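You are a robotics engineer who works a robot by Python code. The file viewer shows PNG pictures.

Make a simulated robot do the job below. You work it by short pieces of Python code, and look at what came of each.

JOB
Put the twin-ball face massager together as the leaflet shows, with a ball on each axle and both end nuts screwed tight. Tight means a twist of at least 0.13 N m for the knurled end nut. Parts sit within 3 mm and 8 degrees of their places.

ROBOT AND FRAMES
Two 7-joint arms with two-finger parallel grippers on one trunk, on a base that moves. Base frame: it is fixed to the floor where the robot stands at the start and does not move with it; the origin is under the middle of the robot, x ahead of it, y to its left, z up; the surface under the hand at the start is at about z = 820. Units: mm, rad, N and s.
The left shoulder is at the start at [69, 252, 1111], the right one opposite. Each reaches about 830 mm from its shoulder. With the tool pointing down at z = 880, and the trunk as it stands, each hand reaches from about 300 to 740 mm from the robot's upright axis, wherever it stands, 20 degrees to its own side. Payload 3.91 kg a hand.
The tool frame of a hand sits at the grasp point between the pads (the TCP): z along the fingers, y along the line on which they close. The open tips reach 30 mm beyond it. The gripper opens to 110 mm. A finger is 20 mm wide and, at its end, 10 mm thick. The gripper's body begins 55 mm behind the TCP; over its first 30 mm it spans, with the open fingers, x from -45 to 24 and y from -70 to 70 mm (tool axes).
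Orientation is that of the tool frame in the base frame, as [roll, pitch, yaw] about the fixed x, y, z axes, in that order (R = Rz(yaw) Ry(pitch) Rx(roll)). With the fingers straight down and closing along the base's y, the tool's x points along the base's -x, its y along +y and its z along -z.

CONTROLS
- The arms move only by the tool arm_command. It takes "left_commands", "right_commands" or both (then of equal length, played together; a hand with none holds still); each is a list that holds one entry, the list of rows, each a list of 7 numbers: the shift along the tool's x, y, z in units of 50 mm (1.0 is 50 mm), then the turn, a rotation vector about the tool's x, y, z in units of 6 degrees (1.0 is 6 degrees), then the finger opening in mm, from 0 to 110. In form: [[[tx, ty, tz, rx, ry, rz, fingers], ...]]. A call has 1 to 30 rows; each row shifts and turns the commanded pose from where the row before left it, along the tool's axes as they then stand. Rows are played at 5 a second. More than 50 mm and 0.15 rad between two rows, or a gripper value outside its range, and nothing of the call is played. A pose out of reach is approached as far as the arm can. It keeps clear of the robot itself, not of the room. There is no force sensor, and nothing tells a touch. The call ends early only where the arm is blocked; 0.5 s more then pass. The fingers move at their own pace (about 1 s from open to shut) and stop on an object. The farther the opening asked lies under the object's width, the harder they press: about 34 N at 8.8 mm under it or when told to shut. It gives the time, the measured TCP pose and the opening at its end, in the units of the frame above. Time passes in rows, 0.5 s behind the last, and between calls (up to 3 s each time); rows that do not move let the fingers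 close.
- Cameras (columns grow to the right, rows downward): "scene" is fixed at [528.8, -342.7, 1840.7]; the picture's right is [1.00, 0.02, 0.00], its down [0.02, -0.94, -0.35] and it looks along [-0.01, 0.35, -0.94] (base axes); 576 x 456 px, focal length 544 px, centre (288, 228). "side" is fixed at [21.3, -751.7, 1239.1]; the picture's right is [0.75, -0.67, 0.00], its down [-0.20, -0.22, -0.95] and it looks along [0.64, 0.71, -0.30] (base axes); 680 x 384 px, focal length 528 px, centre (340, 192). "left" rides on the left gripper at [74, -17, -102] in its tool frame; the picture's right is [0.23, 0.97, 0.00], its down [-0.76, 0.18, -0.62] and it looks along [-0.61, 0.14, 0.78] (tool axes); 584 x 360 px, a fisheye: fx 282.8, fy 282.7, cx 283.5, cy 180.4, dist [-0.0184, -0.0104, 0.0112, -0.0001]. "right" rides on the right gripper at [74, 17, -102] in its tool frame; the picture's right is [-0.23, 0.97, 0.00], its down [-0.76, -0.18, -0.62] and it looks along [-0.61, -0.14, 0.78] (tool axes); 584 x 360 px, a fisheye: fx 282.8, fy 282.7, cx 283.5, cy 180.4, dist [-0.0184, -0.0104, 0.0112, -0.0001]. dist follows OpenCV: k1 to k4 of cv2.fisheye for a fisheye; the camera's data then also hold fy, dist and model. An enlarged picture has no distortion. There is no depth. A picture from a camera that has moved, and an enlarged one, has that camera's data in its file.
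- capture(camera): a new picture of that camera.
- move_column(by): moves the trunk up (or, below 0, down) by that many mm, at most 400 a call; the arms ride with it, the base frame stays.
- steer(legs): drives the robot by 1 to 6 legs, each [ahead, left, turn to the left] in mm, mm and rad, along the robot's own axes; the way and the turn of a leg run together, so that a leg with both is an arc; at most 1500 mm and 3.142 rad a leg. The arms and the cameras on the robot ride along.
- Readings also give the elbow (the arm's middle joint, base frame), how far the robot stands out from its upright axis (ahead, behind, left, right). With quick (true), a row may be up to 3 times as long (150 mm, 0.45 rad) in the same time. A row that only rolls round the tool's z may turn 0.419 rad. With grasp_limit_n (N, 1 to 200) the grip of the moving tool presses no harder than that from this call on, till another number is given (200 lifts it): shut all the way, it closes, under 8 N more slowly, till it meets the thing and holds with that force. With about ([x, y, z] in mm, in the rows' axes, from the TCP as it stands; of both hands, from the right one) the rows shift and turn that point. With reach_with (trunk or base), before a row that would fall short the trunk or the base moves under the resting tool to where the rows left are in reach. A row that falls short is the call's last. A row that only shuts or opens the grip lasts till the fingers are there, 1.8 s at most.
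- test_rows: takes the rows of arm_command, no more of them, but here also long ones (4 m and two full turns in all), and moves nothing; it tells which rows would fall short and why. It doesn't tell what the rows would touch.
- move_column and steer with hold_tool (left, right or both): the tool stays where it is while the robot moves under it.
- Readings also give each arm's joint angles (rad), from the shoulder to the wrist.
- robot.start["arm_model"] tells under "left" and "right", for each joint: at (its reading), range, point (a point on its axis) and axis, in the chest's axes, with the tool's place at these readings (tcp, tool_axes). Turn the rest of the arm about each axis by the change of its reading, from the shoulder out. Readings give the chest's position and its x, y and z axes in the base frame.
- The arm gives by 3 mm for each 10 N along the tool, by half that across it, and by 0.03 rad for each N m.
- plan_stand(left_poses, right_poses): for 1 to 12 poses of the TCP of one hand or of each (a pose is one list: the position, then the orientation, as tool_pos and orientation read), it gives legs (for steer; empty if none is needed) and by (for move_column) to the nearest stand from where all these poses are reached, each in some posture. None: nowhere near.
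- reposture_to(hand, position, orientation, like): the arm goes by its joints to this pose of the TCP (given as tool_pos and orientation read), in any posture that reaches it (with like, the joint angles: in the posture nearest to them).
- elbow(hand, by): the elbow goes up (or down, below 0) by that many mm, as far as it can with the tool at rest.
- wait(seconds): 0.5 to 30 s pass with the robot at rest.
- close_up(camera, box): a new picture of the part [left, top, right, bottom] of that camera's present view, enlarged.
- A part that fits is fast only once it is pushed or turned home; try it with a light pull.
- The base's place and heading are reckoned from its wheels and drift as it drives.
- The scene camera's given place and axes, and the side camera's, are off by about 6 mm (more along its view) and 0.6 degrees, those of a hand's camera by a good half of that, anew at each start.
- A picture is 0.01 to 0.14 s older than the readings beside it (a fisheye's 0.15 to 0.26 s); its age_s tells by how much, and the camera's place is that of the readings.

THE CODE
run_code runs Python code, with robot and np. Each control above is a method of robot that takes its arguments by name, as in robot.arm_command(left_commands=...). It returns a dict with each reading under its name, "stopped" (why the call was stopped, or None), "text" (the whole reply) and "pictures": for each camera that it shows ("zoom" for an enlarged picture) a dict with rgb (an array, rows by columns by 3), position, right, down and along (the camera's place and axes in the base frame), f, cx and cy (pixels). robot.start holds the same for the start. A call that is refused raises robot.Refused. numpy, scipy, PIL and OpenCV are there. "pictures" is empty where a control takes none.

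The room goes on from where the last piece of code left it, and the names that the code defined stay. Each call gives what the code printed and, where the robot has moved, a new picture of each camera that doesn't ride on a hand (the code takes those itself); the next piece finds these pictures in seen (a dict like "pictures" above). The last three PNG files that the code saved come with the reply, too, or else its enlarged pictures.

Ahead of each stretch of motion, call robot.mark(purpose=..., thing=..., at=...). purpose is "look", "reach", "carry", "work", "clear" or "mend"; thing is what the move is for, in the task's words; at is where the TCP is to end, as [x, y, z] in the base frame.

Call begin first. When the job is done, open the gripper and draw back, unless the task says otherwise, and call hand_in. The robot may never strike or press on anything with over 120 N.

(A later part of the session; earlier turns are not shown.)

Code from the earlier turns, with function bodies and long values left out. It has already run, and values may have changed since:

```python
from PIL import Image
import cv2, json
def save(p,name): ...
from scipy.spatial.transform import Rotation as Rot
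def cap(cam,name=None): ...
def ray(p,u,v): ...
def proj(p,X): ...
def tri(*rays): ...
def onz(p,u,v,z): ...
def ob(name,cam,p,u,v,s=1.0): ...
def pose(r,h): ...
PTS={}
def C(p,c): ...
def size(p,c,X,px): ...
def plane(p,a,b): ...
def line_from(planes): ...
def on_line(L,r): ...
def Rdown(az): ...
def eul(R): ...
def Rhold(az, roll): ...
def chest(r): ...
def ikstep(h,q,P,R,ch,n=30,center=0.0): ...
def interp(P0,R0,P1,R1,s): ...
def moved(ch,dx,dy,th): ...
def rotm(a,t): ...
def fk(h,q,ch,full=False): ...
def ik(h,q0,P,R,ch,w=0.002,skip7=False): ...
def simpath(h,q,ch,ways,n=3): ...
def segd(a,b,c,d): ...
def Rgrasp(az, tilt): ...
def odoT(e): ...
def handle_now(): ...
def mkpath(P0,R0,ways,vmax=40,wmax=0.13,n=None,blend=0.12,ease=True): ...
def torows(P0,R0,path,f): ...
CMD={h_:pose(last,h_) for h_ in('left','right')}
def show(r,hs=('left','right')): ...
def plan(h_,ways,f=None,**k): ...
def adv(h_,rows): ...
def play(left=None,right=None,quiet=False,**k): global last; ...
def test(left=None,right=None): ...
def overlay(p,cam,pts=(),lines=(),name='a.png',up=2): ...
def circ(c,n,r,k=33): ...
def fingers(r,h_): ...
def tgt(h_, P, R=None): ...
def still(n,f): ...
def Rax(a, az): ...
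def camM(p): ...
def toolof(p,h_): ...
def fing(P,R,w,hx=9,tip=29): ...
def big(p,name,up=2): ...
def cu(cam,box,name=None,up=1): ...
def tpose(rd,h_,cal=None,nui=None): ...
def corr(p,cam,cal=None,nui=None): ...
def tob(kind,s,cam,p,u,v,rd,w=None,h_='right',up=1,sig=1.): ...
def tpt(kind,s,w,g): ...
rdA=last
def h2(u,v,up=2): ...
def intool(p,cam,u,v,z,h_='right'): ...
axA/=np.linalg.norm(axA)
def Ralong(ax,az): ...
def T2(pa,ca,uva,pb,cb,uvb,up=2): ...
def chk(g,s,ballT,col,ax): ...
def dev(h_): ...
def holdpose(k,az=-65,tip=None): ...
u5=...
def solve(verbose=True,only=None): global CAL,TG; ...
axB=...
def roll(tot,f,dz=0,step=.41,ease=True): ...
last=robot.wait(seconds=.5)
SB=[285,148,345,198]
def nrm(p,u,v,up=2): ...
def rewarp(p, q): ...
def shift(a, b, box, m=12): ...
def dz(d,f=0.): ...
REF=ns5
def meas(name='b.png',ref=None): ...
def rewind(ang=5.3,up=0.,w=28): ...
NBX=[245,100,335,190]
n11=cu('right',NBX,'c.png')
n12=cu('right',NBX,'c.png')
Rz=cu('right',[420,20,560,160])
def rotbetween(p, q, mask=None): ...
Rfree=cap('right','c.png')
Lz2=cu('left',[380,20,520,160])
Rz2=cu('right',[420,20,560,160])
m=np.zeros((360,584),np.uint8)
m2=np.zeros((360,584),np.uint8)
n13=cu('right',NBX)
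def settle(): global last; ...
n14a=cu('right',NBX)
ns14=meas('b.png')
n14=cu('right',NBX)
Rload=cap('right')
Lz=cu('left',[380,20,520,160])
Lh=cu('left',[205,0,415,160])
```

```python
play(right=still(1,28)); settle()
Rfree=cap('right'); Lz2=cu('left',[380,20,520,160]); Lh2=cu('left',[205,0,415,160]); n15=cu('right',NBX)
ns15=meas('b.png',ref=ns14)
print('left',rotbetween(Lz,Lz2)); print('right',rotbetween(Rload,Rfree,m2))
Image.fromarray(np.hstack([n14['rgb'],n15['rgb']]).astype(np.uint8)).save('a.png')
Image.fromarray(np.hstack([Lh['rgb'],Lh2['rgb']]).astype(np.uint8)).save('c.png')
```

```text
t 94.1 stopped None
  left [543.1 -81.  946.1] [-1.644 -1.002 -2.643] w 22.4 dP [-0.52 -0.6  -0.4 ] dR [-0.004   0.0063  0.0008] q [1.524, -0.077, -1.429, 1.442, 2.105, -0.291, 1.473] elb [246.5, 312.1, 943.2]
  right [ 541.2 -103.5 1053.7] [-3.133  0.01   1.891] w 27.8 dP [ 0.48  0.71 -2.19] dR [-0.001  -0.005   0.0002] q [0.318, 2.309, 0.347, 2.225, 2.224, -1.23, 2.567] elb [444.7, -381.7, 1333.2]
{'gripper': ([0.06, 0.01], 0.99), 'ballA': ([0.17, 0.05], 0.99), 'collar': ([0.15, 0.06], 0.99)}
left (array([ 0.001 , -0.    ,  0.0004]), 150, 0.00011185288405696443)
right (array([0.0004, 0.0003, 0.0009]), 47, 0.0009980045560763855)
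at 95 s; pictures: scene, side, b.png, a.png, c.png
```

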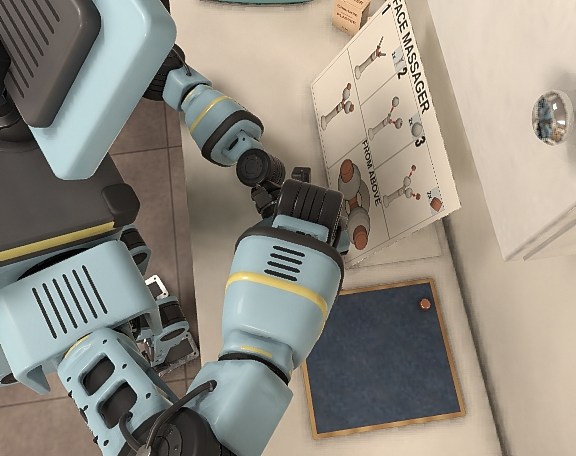

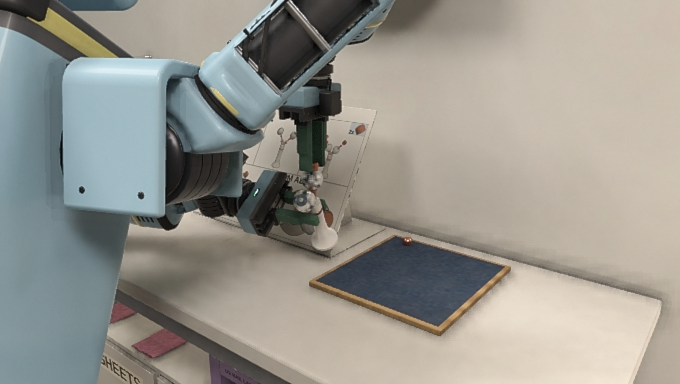

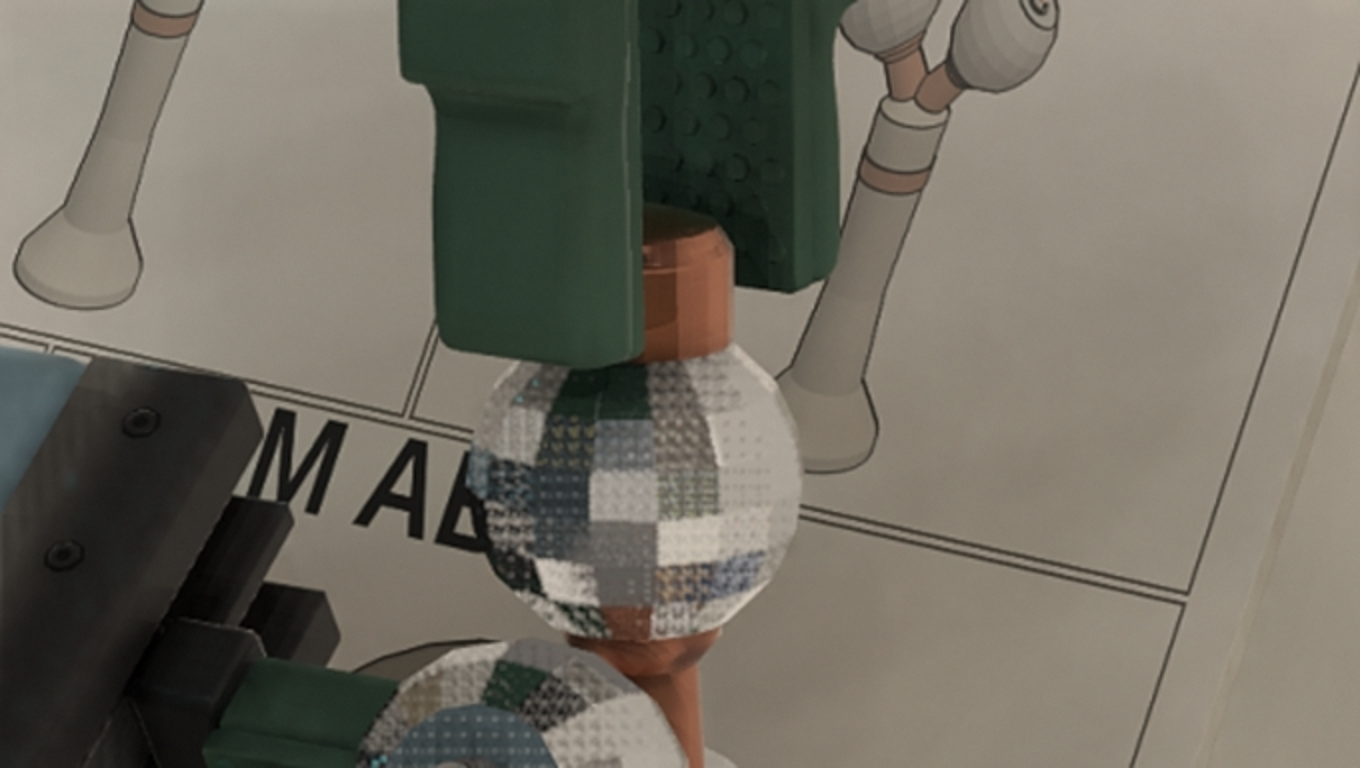

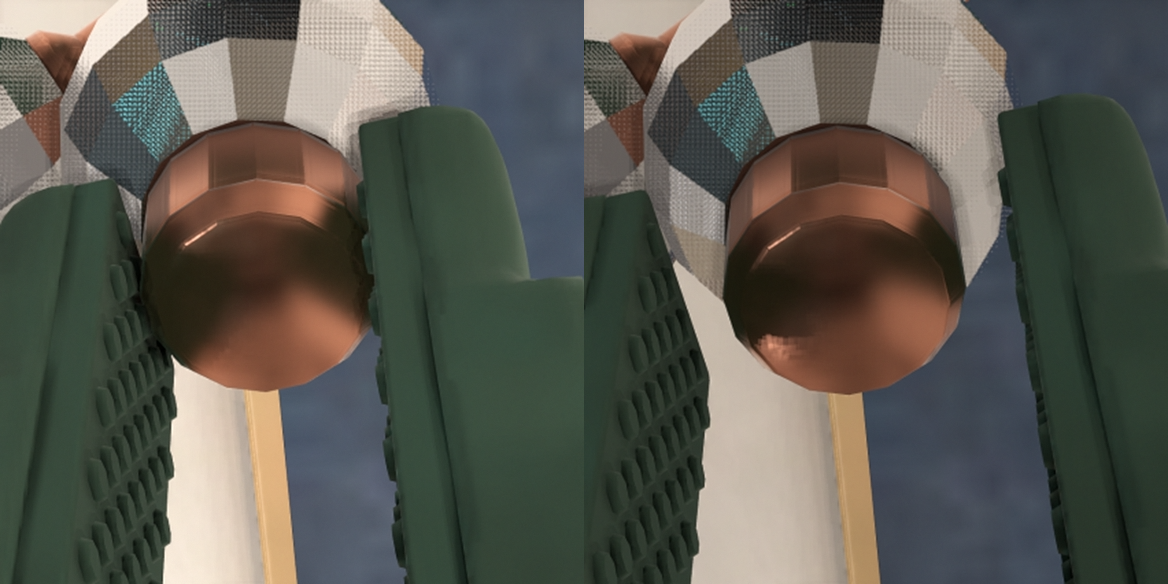

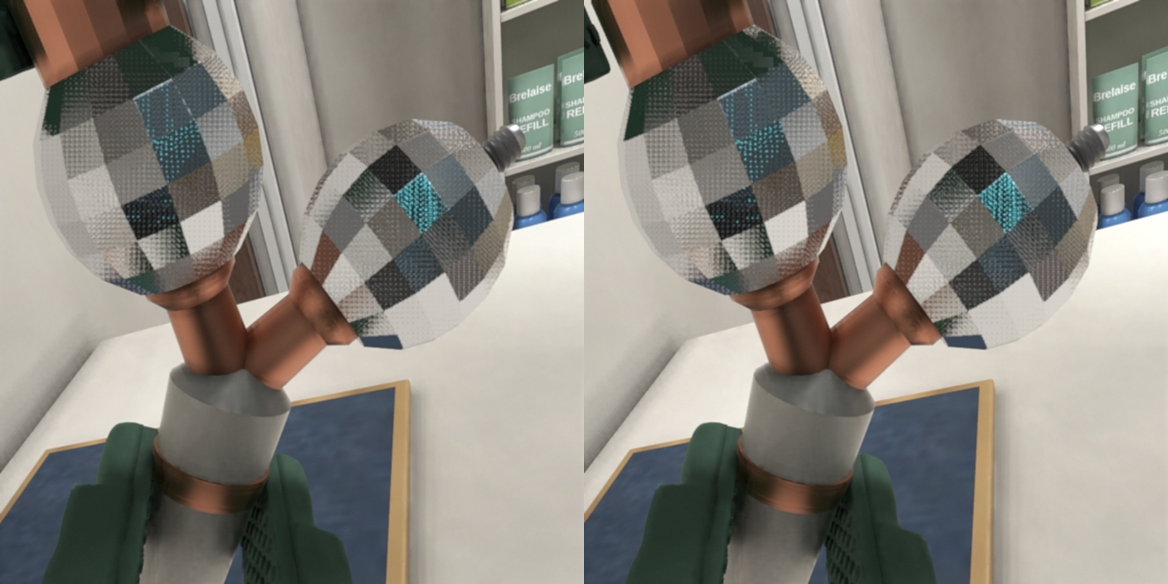

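```python
LB=[380,0,540,110]
def twistshot(ang=1.5,F=28,step=.3):
    play(right=roll(-ang,28)+still(1,0),grasp_limit_n=F,quiet=True); settle()
    A_=dict(l=cu('left',LB),h=cu('left',[205,0,415,160]),n=cu('right',NBX),s=cu('side',SB),w=last['right_width'])
    play(right=roll(ang,0,step=step,ease=False))
    B_=dict(l=cu('left',LB),h=cu('left',[205,0,415,160]),n=cu('right',NBX),s=cu('side',SB),w=last['right_width'])
    return A_,B_
tA,tB=twistshot()
print('left give while slipping',rotbetween(tA['l'],tB['l']),tA['w'],tB['w'])
for nm,bx in(('gripper',(14,185,140,300)),('ballA',(190,322,320,370)),('collar',(280,300,370,345))):
    s,c=shift(tA['s']['rgb'],tB['s']['rgb'],bx); print(nm,s/(REF['f']/855),c)
Image.fromarray(np.hstack([tA['n']['rgb'],tB['n']['rgb']]).astype(np.uint8)).save('a.png')
Image.fromarray(np.hstack([tA['h']['rgb'],tB['h']['rgb']]).astype(np.uint8)).save('c.png')
```

```text
t 98.7 stopped None
  left [544.1 -79.4 946. ] [-1.646 -0.998 -2.643] w 22.4 dP [ 0.48  1.   -0.5 ] dR [-0.0011  0.0033 -0.0008] q [1.522, -0.077, -1.428, 1.442, 2.105, -0.293, 1.47] elb [244.8, 309.1, 941.1]
  right [ 540.6 -103.4 1054. ] [-3.132  0.008  1.895] w 19.1 dP [-0.12  0.81 -1.89] dR [ 0.0006 -0.0034  0.0042] q [0.311, 2.299, 0.358, 2.227, 2.217, -1.237, 2.573] elb [444.2, -384.4, 1330.3]
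left give while slipping (array([-0.0001, -0.004 , -0.0061]), 150, 0.00025485424986035994) 18.3 19.1
gripper [ 0.0096 -0.295 ] 0.952964723110199
ballA [-1.2275 -0.2291] 0.9243861436843872
collar [-0.8955 -0.3185] 0.866448700428009
at 99 s; pictures: scene, side, a.png, c.png
```

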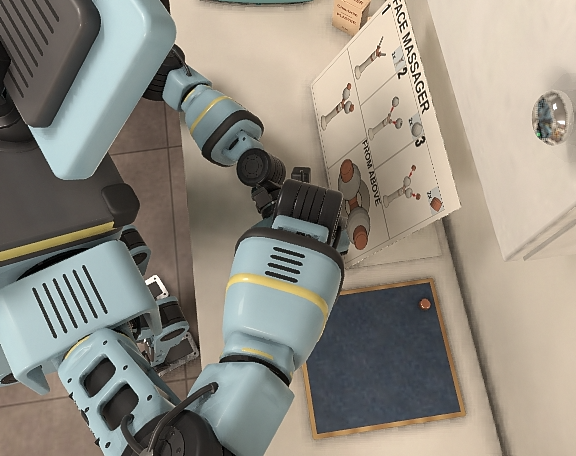

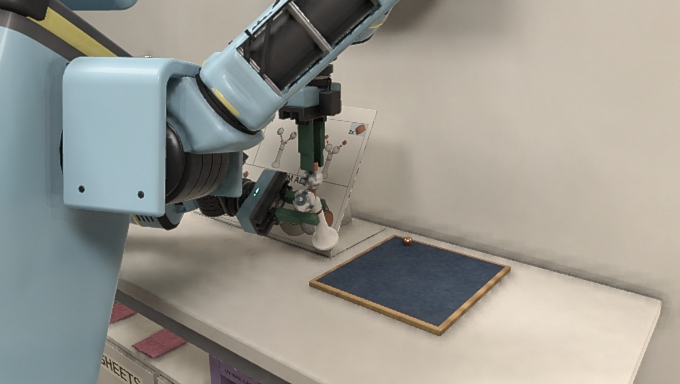

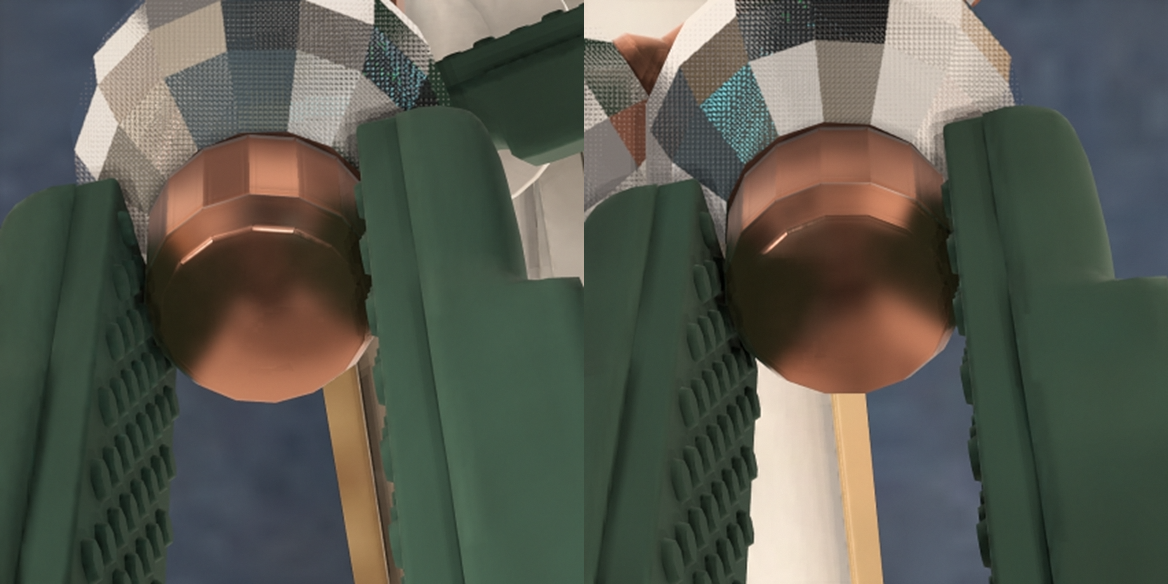

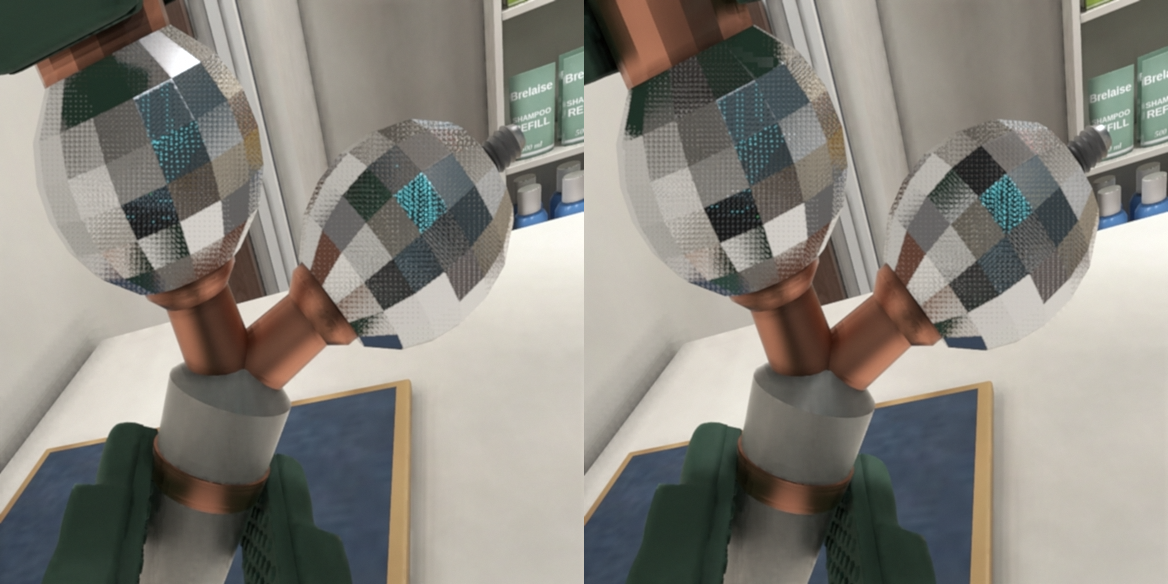

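```python
settle(); p0=cu('side',SB)
play(right=dz(-1.25)+dz(-1.25)); settle()
p1=meas('b.png',ref=p0); print('nut',shift(p0['rgb'],p1['rgb'],(335,108,372,178),20)[0]/(REF['f']/855))
```

```text
t 99.8 stopped None
  left [543.1 -81.4 947.7] [-1.644 -0.998 -2.643] w 22.4 dP [-0.52 -1.    1.2 ] dR [-0.0021  0.0028  0.0008] q [1.525, -0.077, -1.429, 1.445, 2.103, -0.288, 1.475] elb [247.5, 311.9, 941.5]
  right [ 540.1 -104.5 1055.7] [-3.132  0.008  1.893] w 19.1 dP [-0.64 -0.32 -2.69] dR [ 0.0006 -0.0034  0.0022] q [0.314, 2.299, 0.36, 2.227, 2.218, -1.241, 2.573] elb [444.8, -384.1, 1330.9]
{'gripper': ([0.19, -0.76], 0.98), 'ballA': ([0.19, -1.05], 0.95), 'collar': ([0.08, -1.05], 0.94)}
nut [ 0.0991 -1.0695]
at 100 s; pictures: scene, side, b.png
```

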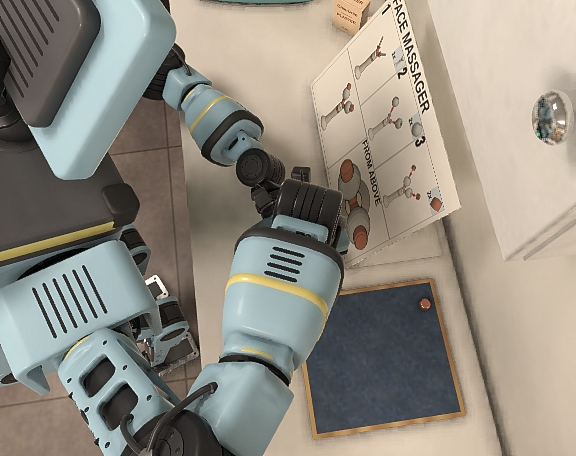

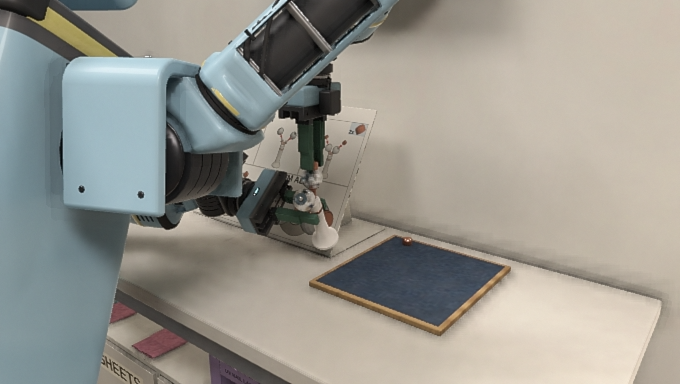

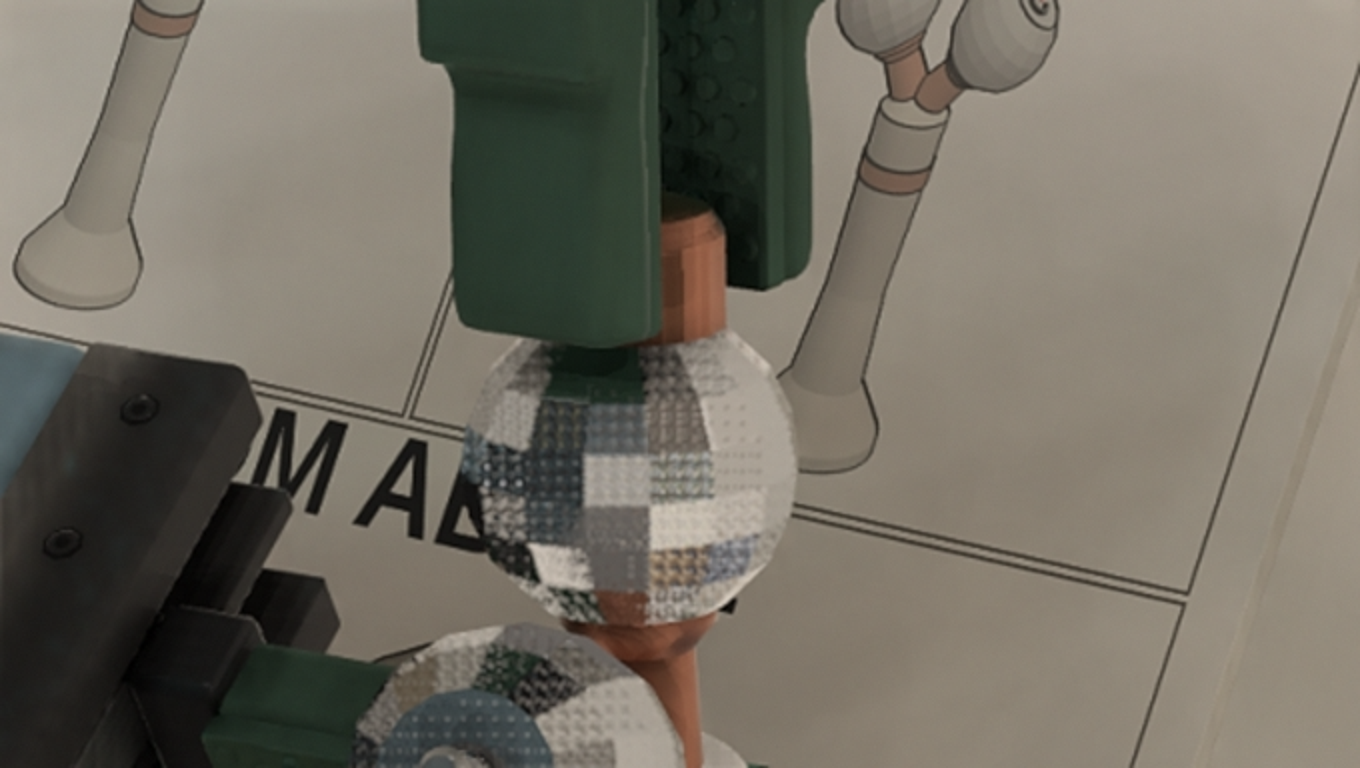

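```python
Pc,Rc=CMD['right']; endB=(Pc.copy(),Rc.copy())
robot.mark(purpose="clear",thing="end nut",at=(Pc+axB*28).round(0).tolist())
play(right=still(1,34)+torows(Pc,Rc,mkpath(Pc,Rc,[(Pc+axB*28,Rc)],vmax=20),34.))
q=C(u5,'right'); e0,e1=onz(q,*h2(150,1112),820.5),onz(q,*h2(872,962),820.5); d=(e1-e0)/np.linalg.norm(e1-e0); nw=np.array([d[1],-d[0],0]); print(e0,e1,nw,'room at nut2',(e0-PTS['nut2'])@nw,'at ball2',(e0-PTS['ball2'])@nw)
S0=C(robot.start['pictures']['scene'],'scene')
print('wrist extent at nut1',[ (onz(S0,447,385,z)-PTS['nut1'])@nw for z in(1030,1052,1085)],'at ball2',[(onz(S0,518,402,z)-PTS['ball2'])@nw for z in(1030,1055,1085)])
PA,RA=holdpose('A'); print(PA)
Pc,Rc=CMD['right']; Pn=PTS['nut2']*[1,1,0]+[-.5,-.3,862.2]; Rn=Rdown(190)
rowsL=still(3,0)+plan('left',[(PA,RA)],wmax=.13)
waysR=[(Pc+[60,-30,0],interp(Pc,Rc,Pc,Rn,.4)[1]),([725,-130,960],Rn),(Pn+[0,0,40],Rn)]
rowsR=plan('right',waysR,f=34,vmax=35,wmax=.14); print(len(rowsL),len(rowsR))
n=max(len(rowsL),len(rowsR)); rowsL=rowsL+still(n-len(rowsL),0); rowsR=rowsR+still(n-len(rowsR),34)
_=test(left=rowsL,right=rowsR)
```

```text
t 101.7 stopped None
  left [544.2 -79.7 946.1] [-1.647 -0.999 -2.638] w 22.4 dP [ 0.58  0.7  -0.4 ] dR [-0.0011  0.0045  0.0033] q [1.524, -0.075, -1.433, 1.443, 2.103, -0.284, 1.475] elb [245.4, 312.9, 942.0]
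  right [ 540.9 -103.5 1084.5] [-3.132  0.008  1.893] w 33.8 dP [-0.12  0.37 -1.89] dR [ 0.0006 -0.0034  0.0022] q [0.358, 2.307, 0.387, 2.182, 2.281, -1.314, 2.541] elb [435.3, -385.4, 1336.4]
[ 887.9913 -327.609   820.5   ] [ 868.4729 -222.5879  820.5   ] [0.9832 0.1827 0.    ] room at nut2 76.44812313716788 at ball2 86.46012338604248
wrist extent at nut1 [np.float64(53.5338449488301), np.float64(47.27119609607308), np.float64(37.87722281693749)] at ball2 [np.float64(53.54939013485837), np.float64(43.54099452267964), np.float64(31.53091978806533)]
[518.023  -95.7469 944.5   ]
14 14
every row is in reach
at 102 s; pictures: scene, side
```

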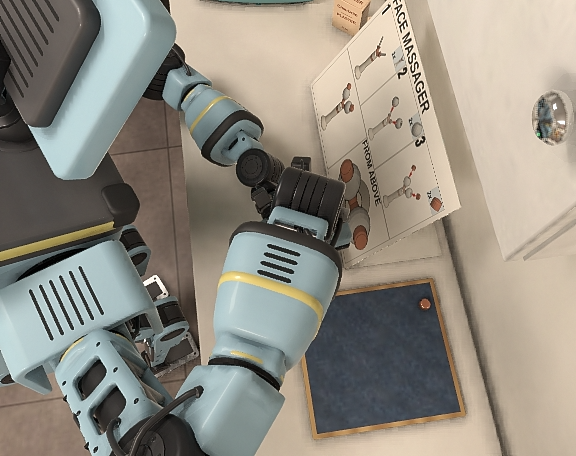

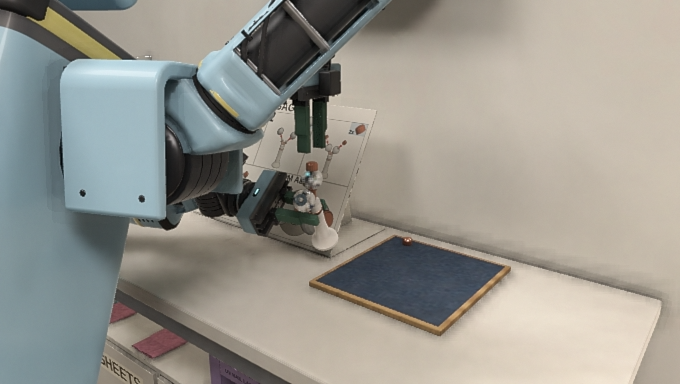

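```python
robot.mark(purpose="reach",thing="second end nut",at=Pn.round(0).tolist())
play(left=rowsL,right=rowsR); settle()
m1=cu('right',[235,50,355,190],'a.png',2)
d_sc=cu('scene',[262,228,352,310],'b.png',2); d_si=cu('side',[280,155,350,215],'c.png',2); d_l=cu('left',[205,0,435,160]); rdD=last
print(proj(C(m1,'right'),PTS['nut2'])*2+.5)
```

```text
t 105.0 stopped None
  left [517.7 -97.6 944.2] [ 1.41  -0.936  0.568] w 22.4 dP [-0.32 -1.85 -0.3 ] dR [-0.0037  0.0058  0.0012] q [1.426, -0.072, -1.438, 1.492, 2.464, -0.225, 2.232] elb [228.9, 302.4, 917.2]
  right [ 772.1 -113.7  900.2] [-3.141  0.003 -2.969] w 33.8 dP [ 2.05  0.67 -2.  ] dR [-0.0001 -0.0031 -0.0019] q [-0.517, 2.281, 0.592, 1.41, 2.042, -1.127, 0.674] elb [562.9, -305.6, 1208.8]
[492.0818 561.7174]
at 105 s; pictures: scene, side, a.png, b.png, c.png
```

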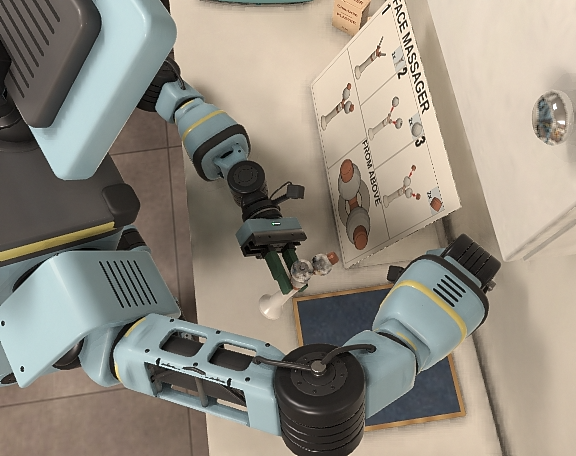

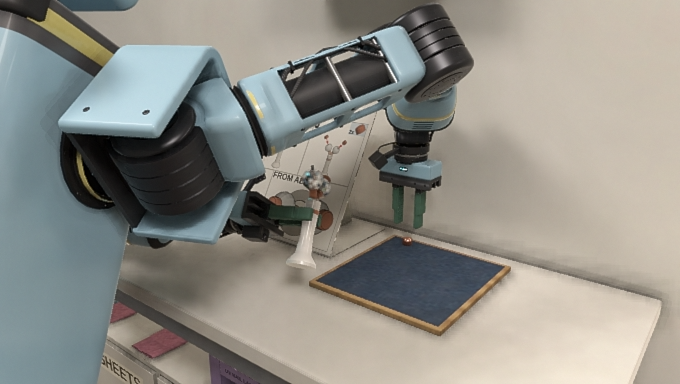

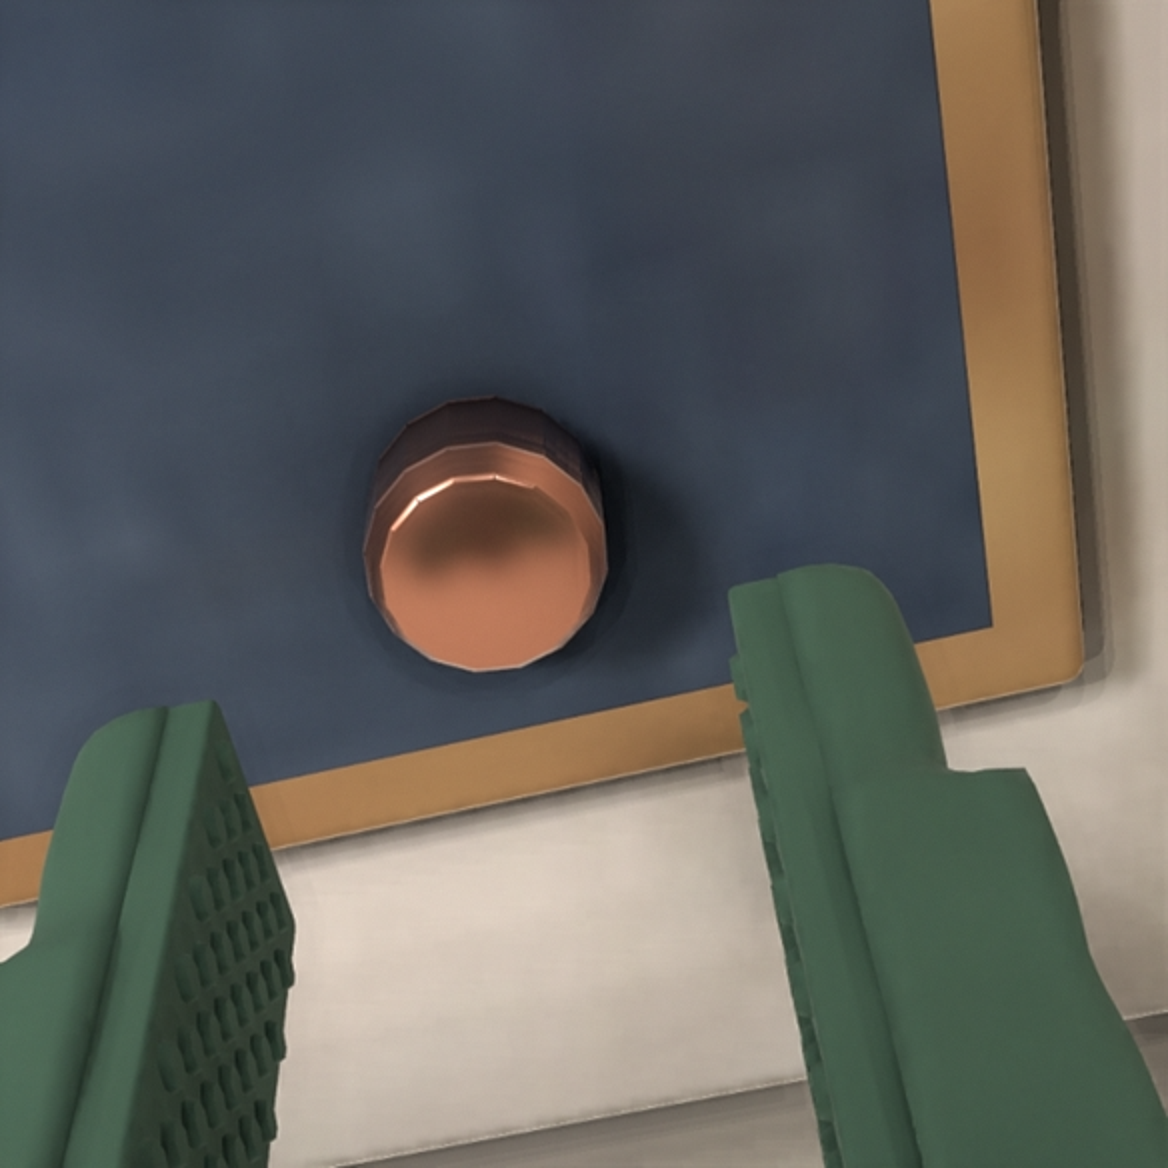

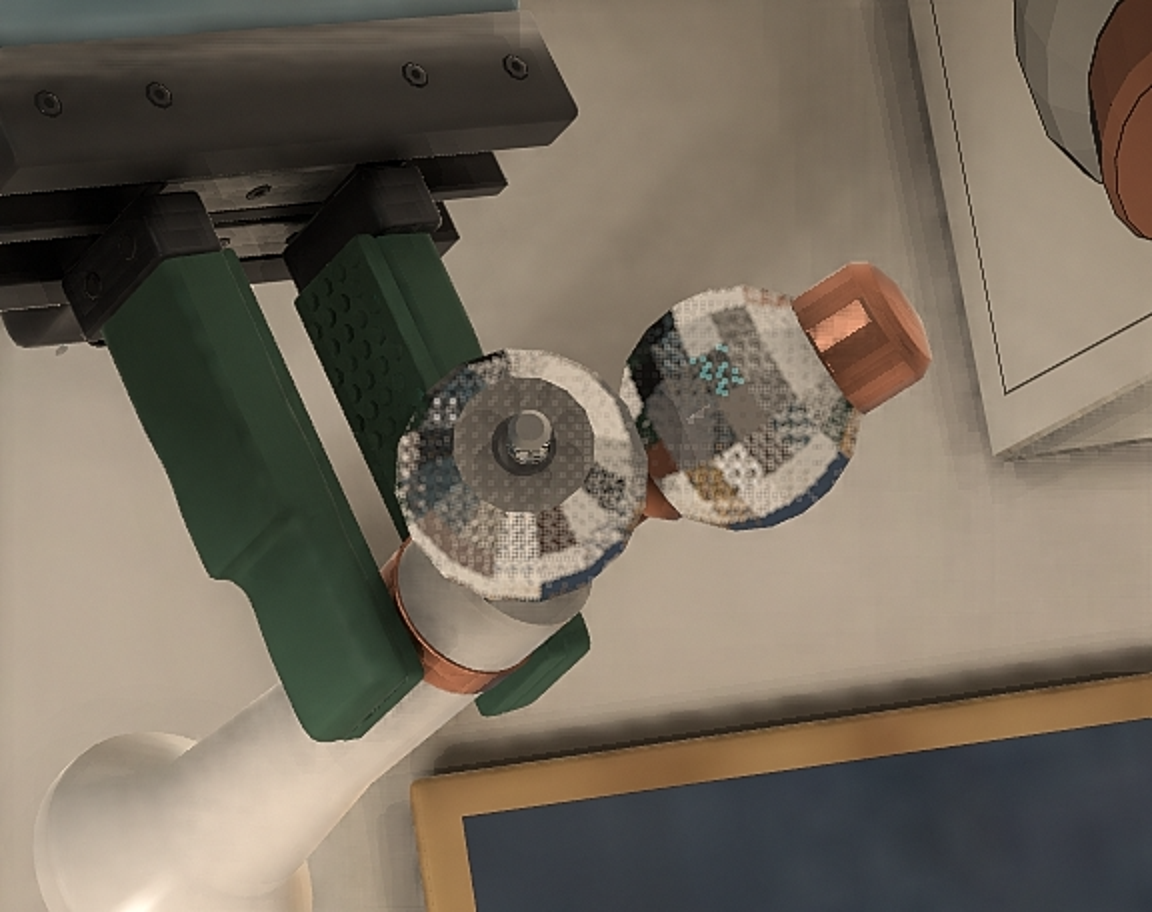

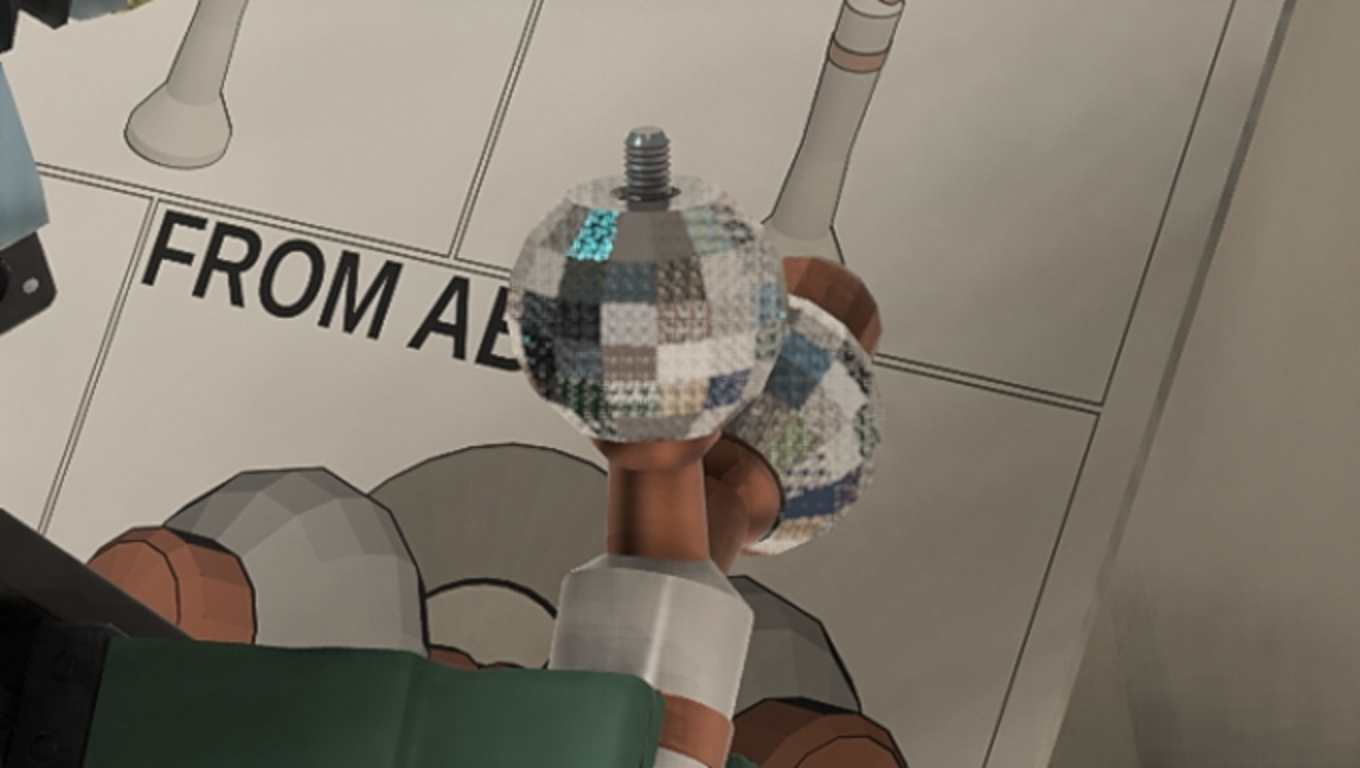

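```python
ob('nut2','right',m1,*h2(485,573),1.2); ob('T4','right',m1,*h2(992,627),1.2)
ob('A3tip','scene',d_sc,*h2(529,427),.7); ob('A3tip','side',d_si,*h2(647,131),.7)
solve(only=['nut2','A3tip','T4'])
P,R=tpose(last,'right'); dcmd=P-CMD['right'][0]; print('true-cmd',dcmd)
Rl_=pose(rdD,'left')[1]; a_=Rl_@pose(rdA,'left')[1].T@axA; print('axle by readings',np.degrees(a_[:2]))
Pn=PTS['nut2']*[1,1,0]+[0,0,862.0]-dcmd*[.8,.8,1]
play(right=plan('right',[(Pn,Rn)],f=34,vmax=16)); settle()
m2_=cu('right',[235,90,355,210],'a.png',2); ms2=cu('side',[375,180,445,255],'b.png',2); rdM=last
```

```text
A3tip [ 540.98 -104.13 1029.68] [('sc', [0.1, 0.1]), ('si', [-0.1, -0.0])]
T4 [784.38 -70.05 829.99] [('sc', [-0.2, 0.4]), ('si', [1.5, -0.5]), ('ri', [0.5, 0.2]), ('ri', [0.3, -0.4])]
nut2 [ 770.71 -114.19  842.5 ] [('sc', [0.5, 0.0]), ('si', [-0.5, 0.4]), ('ri', [-0.6, 0.2]), ('ri', [0.0, -0.0])]
right cal [-1.6686  0.1855 -0.8023] [-0.2722  0.0676  0.1523] TG [ 23.3483  25.1963  45.9424 -65.0684   9.5889   0.7855  28.7687] cost 46.119454092093726
true-cmd [ 1.4493  1.0583 -2.107 ]
axle by readings [0.188  0.3154]
t 106.6 stopped None
  left [517.8 -97.5 944.4] [ 1.41  -0.937  0.566] w 22.4 dP [-0.22 -1.75 -0.1 ] dR [-0.0031  0.005  -0.0008] q [1.426, -0.072, -1.438, 1.491, 2.464, -0.227, 2.232] elb [228.9, 302.4, 917.2]
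  right [ 770.3 -114.   863.1] [-3.141  0.005 -2.969] w 33.8 dP [ 0.75  1.04 -1.01] dR [ 0.0003 -0.005  -0.0019] q [-0.595, 2.286, 0.586, 1.403, 2.026, -1.049, 0.679] elb [568.3, -300.3, 1196.6]
at 107 s; pictures: scene, side, a.png, b.png
```

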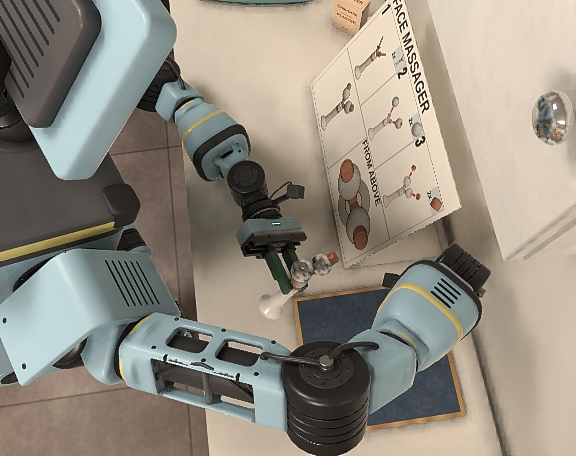

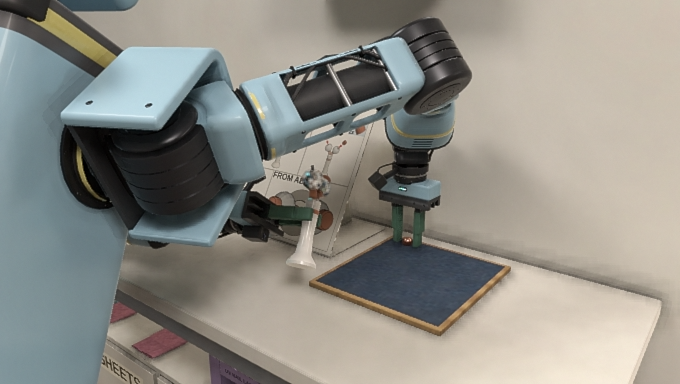

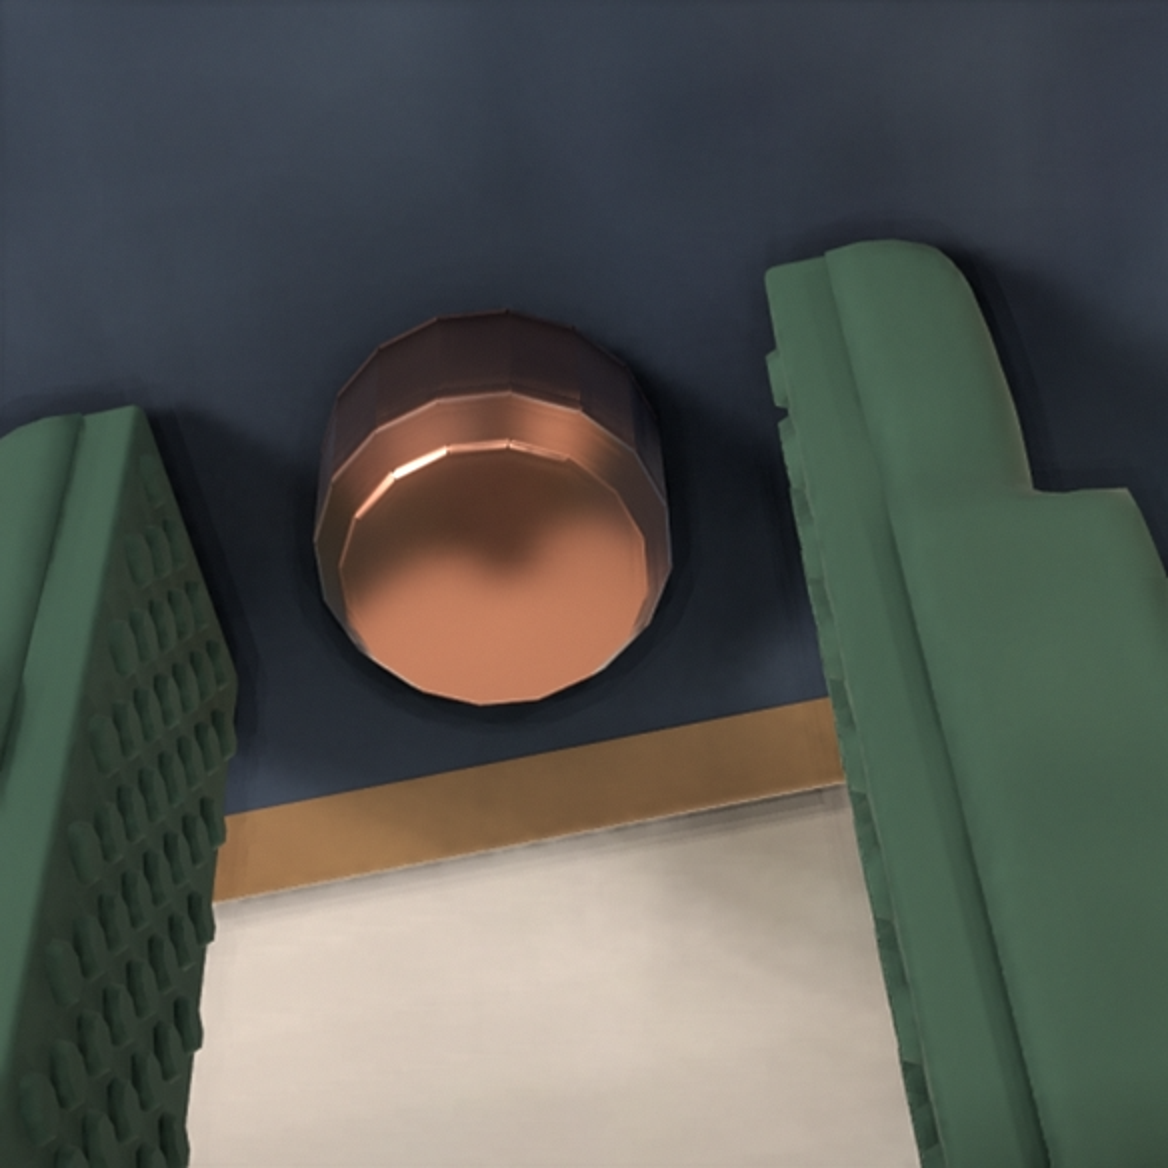

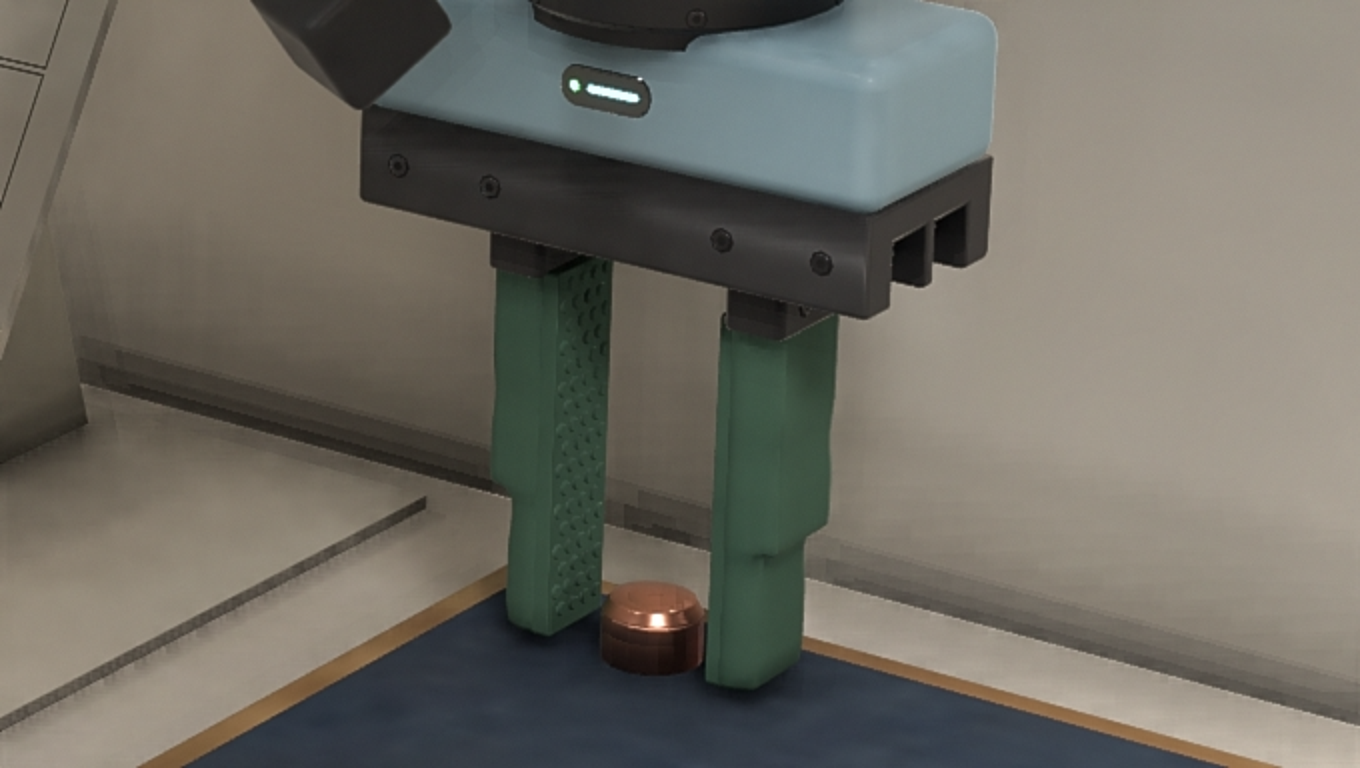

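```python
ob('nut2','right',m2_,*h2(494,573),1.0); ob('nut2','side',ms2,*h2(653,599),1.0)
for k,s,uv in(('so',1,(398,165)),('si',1,(489,186)),('si',-1,(721,240)),('so',-1,(821,263))): tob(k,s,'side',ms2,*uv,rdM,34,up=2,sig=.7)
solve(only=['nut2','A3tip'])
P,R=tpose(last,'right'); e=R.T@(PTS['nut2']-P); print('in tool',e,'true-cmd',P-CMD['right'][0])
Pc,Rc=CMD['right']; dzc=float(np.clip(e[2]-19.7,-.5,1.2))
play(right=torows(Pc,Rc,[(Pc+Rc@[e[0],e[1],dzc],Rc)],34.)+still(1,0),grasp_limit_n=28)
m3=cu('right',[235,90,355,210],'c.png')
axA=np.array([0.0,0.009,1]);axA/=np.linalg.norm(axA)
Rr=Ralong(axA,52); Ph=PTS['A3tip']+axA*27-Rr@[0,0,32.0]+[.2,-1.0,1.5]
Pc,Rc=CMD['right']
waysR=[(Pc+[-8,-2,45],Rdown(192)),([700,-150,1000],Rdown(240)),([615,-140,1085],Rdown(330)),(Ph,Rr)]
rows=plan('right',waysR,f=0,vmax=35,wmax=.24,blend=.12); print(len(rows),Ph)
path=mkpath(Pc,Rc,waysR,vmax=35,wmax=.24,blend=.12)
hand=np.array([[x,y,z] for x in(-45,24) for y in(-70,70) for z in(-55,-85)]+[[100,17,-102],[74,42,-102],[74,-8,-102],[74,17,-80],[10,25,30],[-10,25,30],[10,-25,30],[-10,-25,30]])
def leafclear(X):
    a,b=np.array([626,-51,822.]),np.array([775,-19,1069.]); u=np.array([-.174,.985,0]); v=(b-a); L=np.linalg.norm(v); v=v/L
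    s=np.clip((X-a)@v,0,L); t=np.clip((X-a)@u,0,420); return np.linalg.norm(X-(a+s[:,None]*v+t[:,None]*u),axis=1).min()
print([(int(((e0-(p+hand@r.T))@nw).min()),int(leafclear(p+hand@r.T)),int(np.linalg.norm(p+hand@r.T-[597,-75,995],axis=1).min())) for p,r in path])
r=test(right=rows)
```

```text
A3tip [ 540.96 -104.11 1029.73] [('sc', [0.1, 0.1]), ('si', [-0.1, -0.0])]
nut2 [ 770.75 -114.12  842.58] [('sc', [0.6, -0.0]), ('si', [-0.4, 0.5]), ('ri', [-0.6, 0.3]), ('ri', [0.0, 0.0]), ('ri', [-0.0, -0.1]), ('si', [0.0, -0.3])]
right cal [-1.6749  0.1649 -0.7955] [-0.2793  0.0715  0.1523] TG [ 23.3522  25.1978  45.9442 -65.0545   9.5887   0.7837  28.7682] cost 47.23891303524191
in tool [-0.4961  0.2355 20.0965] true-cmd [ 0.6577  0.586  -1.4377]
t 108.2 stopped None
  left [517.8 -97.6 944.3] [ 1.41  -0.937  0.566] w 22.4 dP [-0.22 -1.85 -0.2 ] dR [-0.0031  0.005  -0.0008] q [1.426, -0.072, -1.438, 1.491, 2.464, -0.227, 2.232] elb [228.9, 302.4, 917.2]
  right [ 770.5 -114.   863.3] [-3.141  0.005 -2.969] w 18.5 dP [ 0.51  0.72 -0.41] dR [ 0.0003 -0.005  -0.0019] q [-0.595, 2.286, 0.588, 1.401, 2.028, -1.051, 0.677] elb [568.3, -300.3, 1196.6]
19 [ 541.1594 -104.5826 1090.2297]
[(34, 26, 83), (38, 25, 81), (42, 19, 88), (50, 34, 72), (61, 77, 77), (74, 102, 82), (89, 96, 83), (108, 88, 77), (122, 94, 77), (133, 114, 81), (148, 132, 75), (166, 141, 72), (164, 150, 69), (162, 158, 68), (165, 168, 67), (174, 179, 71), (188, 182, 80), (206, 190, 81), (213, 191, 80)]
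every row is in reach
at 108 s; pictures: scene, side, c.png
```

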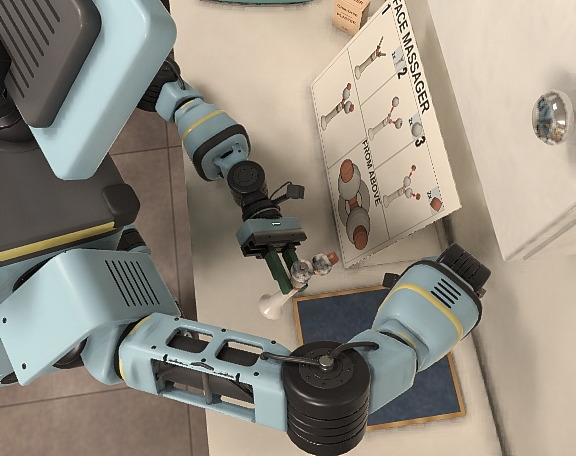

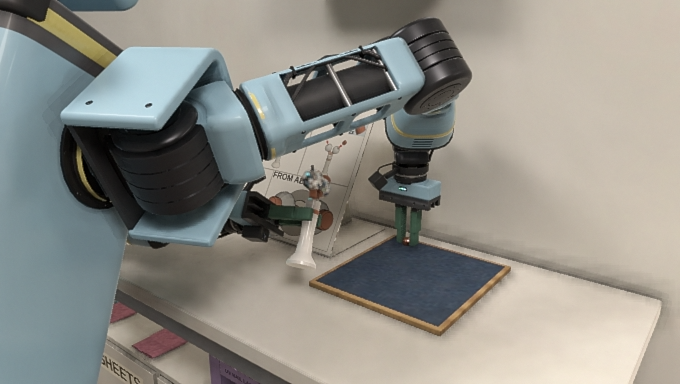

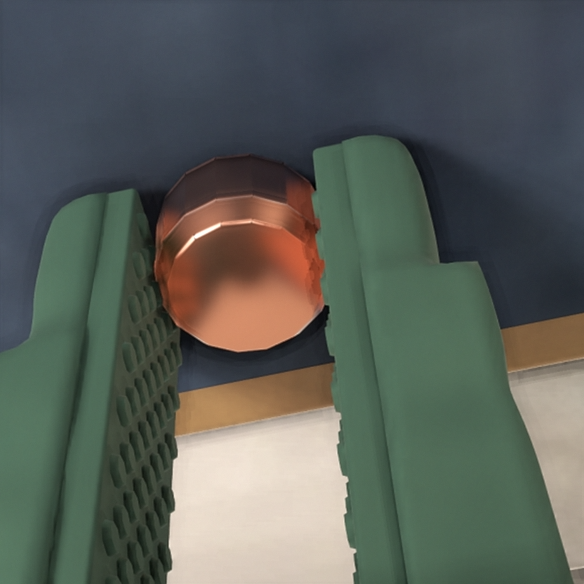

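```python
waysR=[(Pc+[-8,-8,42],Rdown(190)),([710,-165,990],Rdown(228)),([615,-145,1085],Rdown(325)),(Ph,Rr)]
path=mkpath(Pc,Rc,waysR,vmax=35,wmax=.24,blend=.12); rows=torows(Pc,Rc,path,0.)
cl=np.array([(((e0-(p+hand@r.T))@nw).min(),leafclear(p+hand@r.T),np.linalg.norm(p+hand@r.T-[597,-75,995],axis=1).min()) for p,r in path]); print(len(rows),cl.min(0))
r=test(right=rows)
if 'every row' in r['text'] and cl.min()>22:
    robot.mark(purpose="carry",thing="second end nut",at=(Ph-axA*31).round(0).tolist())
    play(right=rows,quick=True); settle()
    m4=cu('right',[235,70,355,190],'a.png',2); ms4=cu('side',[280,125,350,195],'b.png',2)
```

```text
20 [34.3933 28.0266 68.2144]
every row is in reach
t 112.7 stopped None
  left [517.8 -97.6 944.2] [ 1.41  -0.937  0.566] w 22.4 dP [-0.22 -1.85 -0.3 ] dR [-0.0031  0.005  -0.0008] q [1.421, -0.072, -1.436, 1.489, 2.464, -0.229, 2.229] elb [232.0, 300.4, 914.8]
  right [ 542.  -104.3 1088.9] [3.137 0.002 0.908] w 18.3 dP [ 0.84  0.28 -1.33] dR [ 0.0046 -0.0024  0.0005] q [-0.061, 2.009, 0.984, 2.178, 2.08, -1.651, -2.531] elb [499.7, -405.6, 1241.1]
at 113 s; pictures: scene, side, a.png, b.png
```

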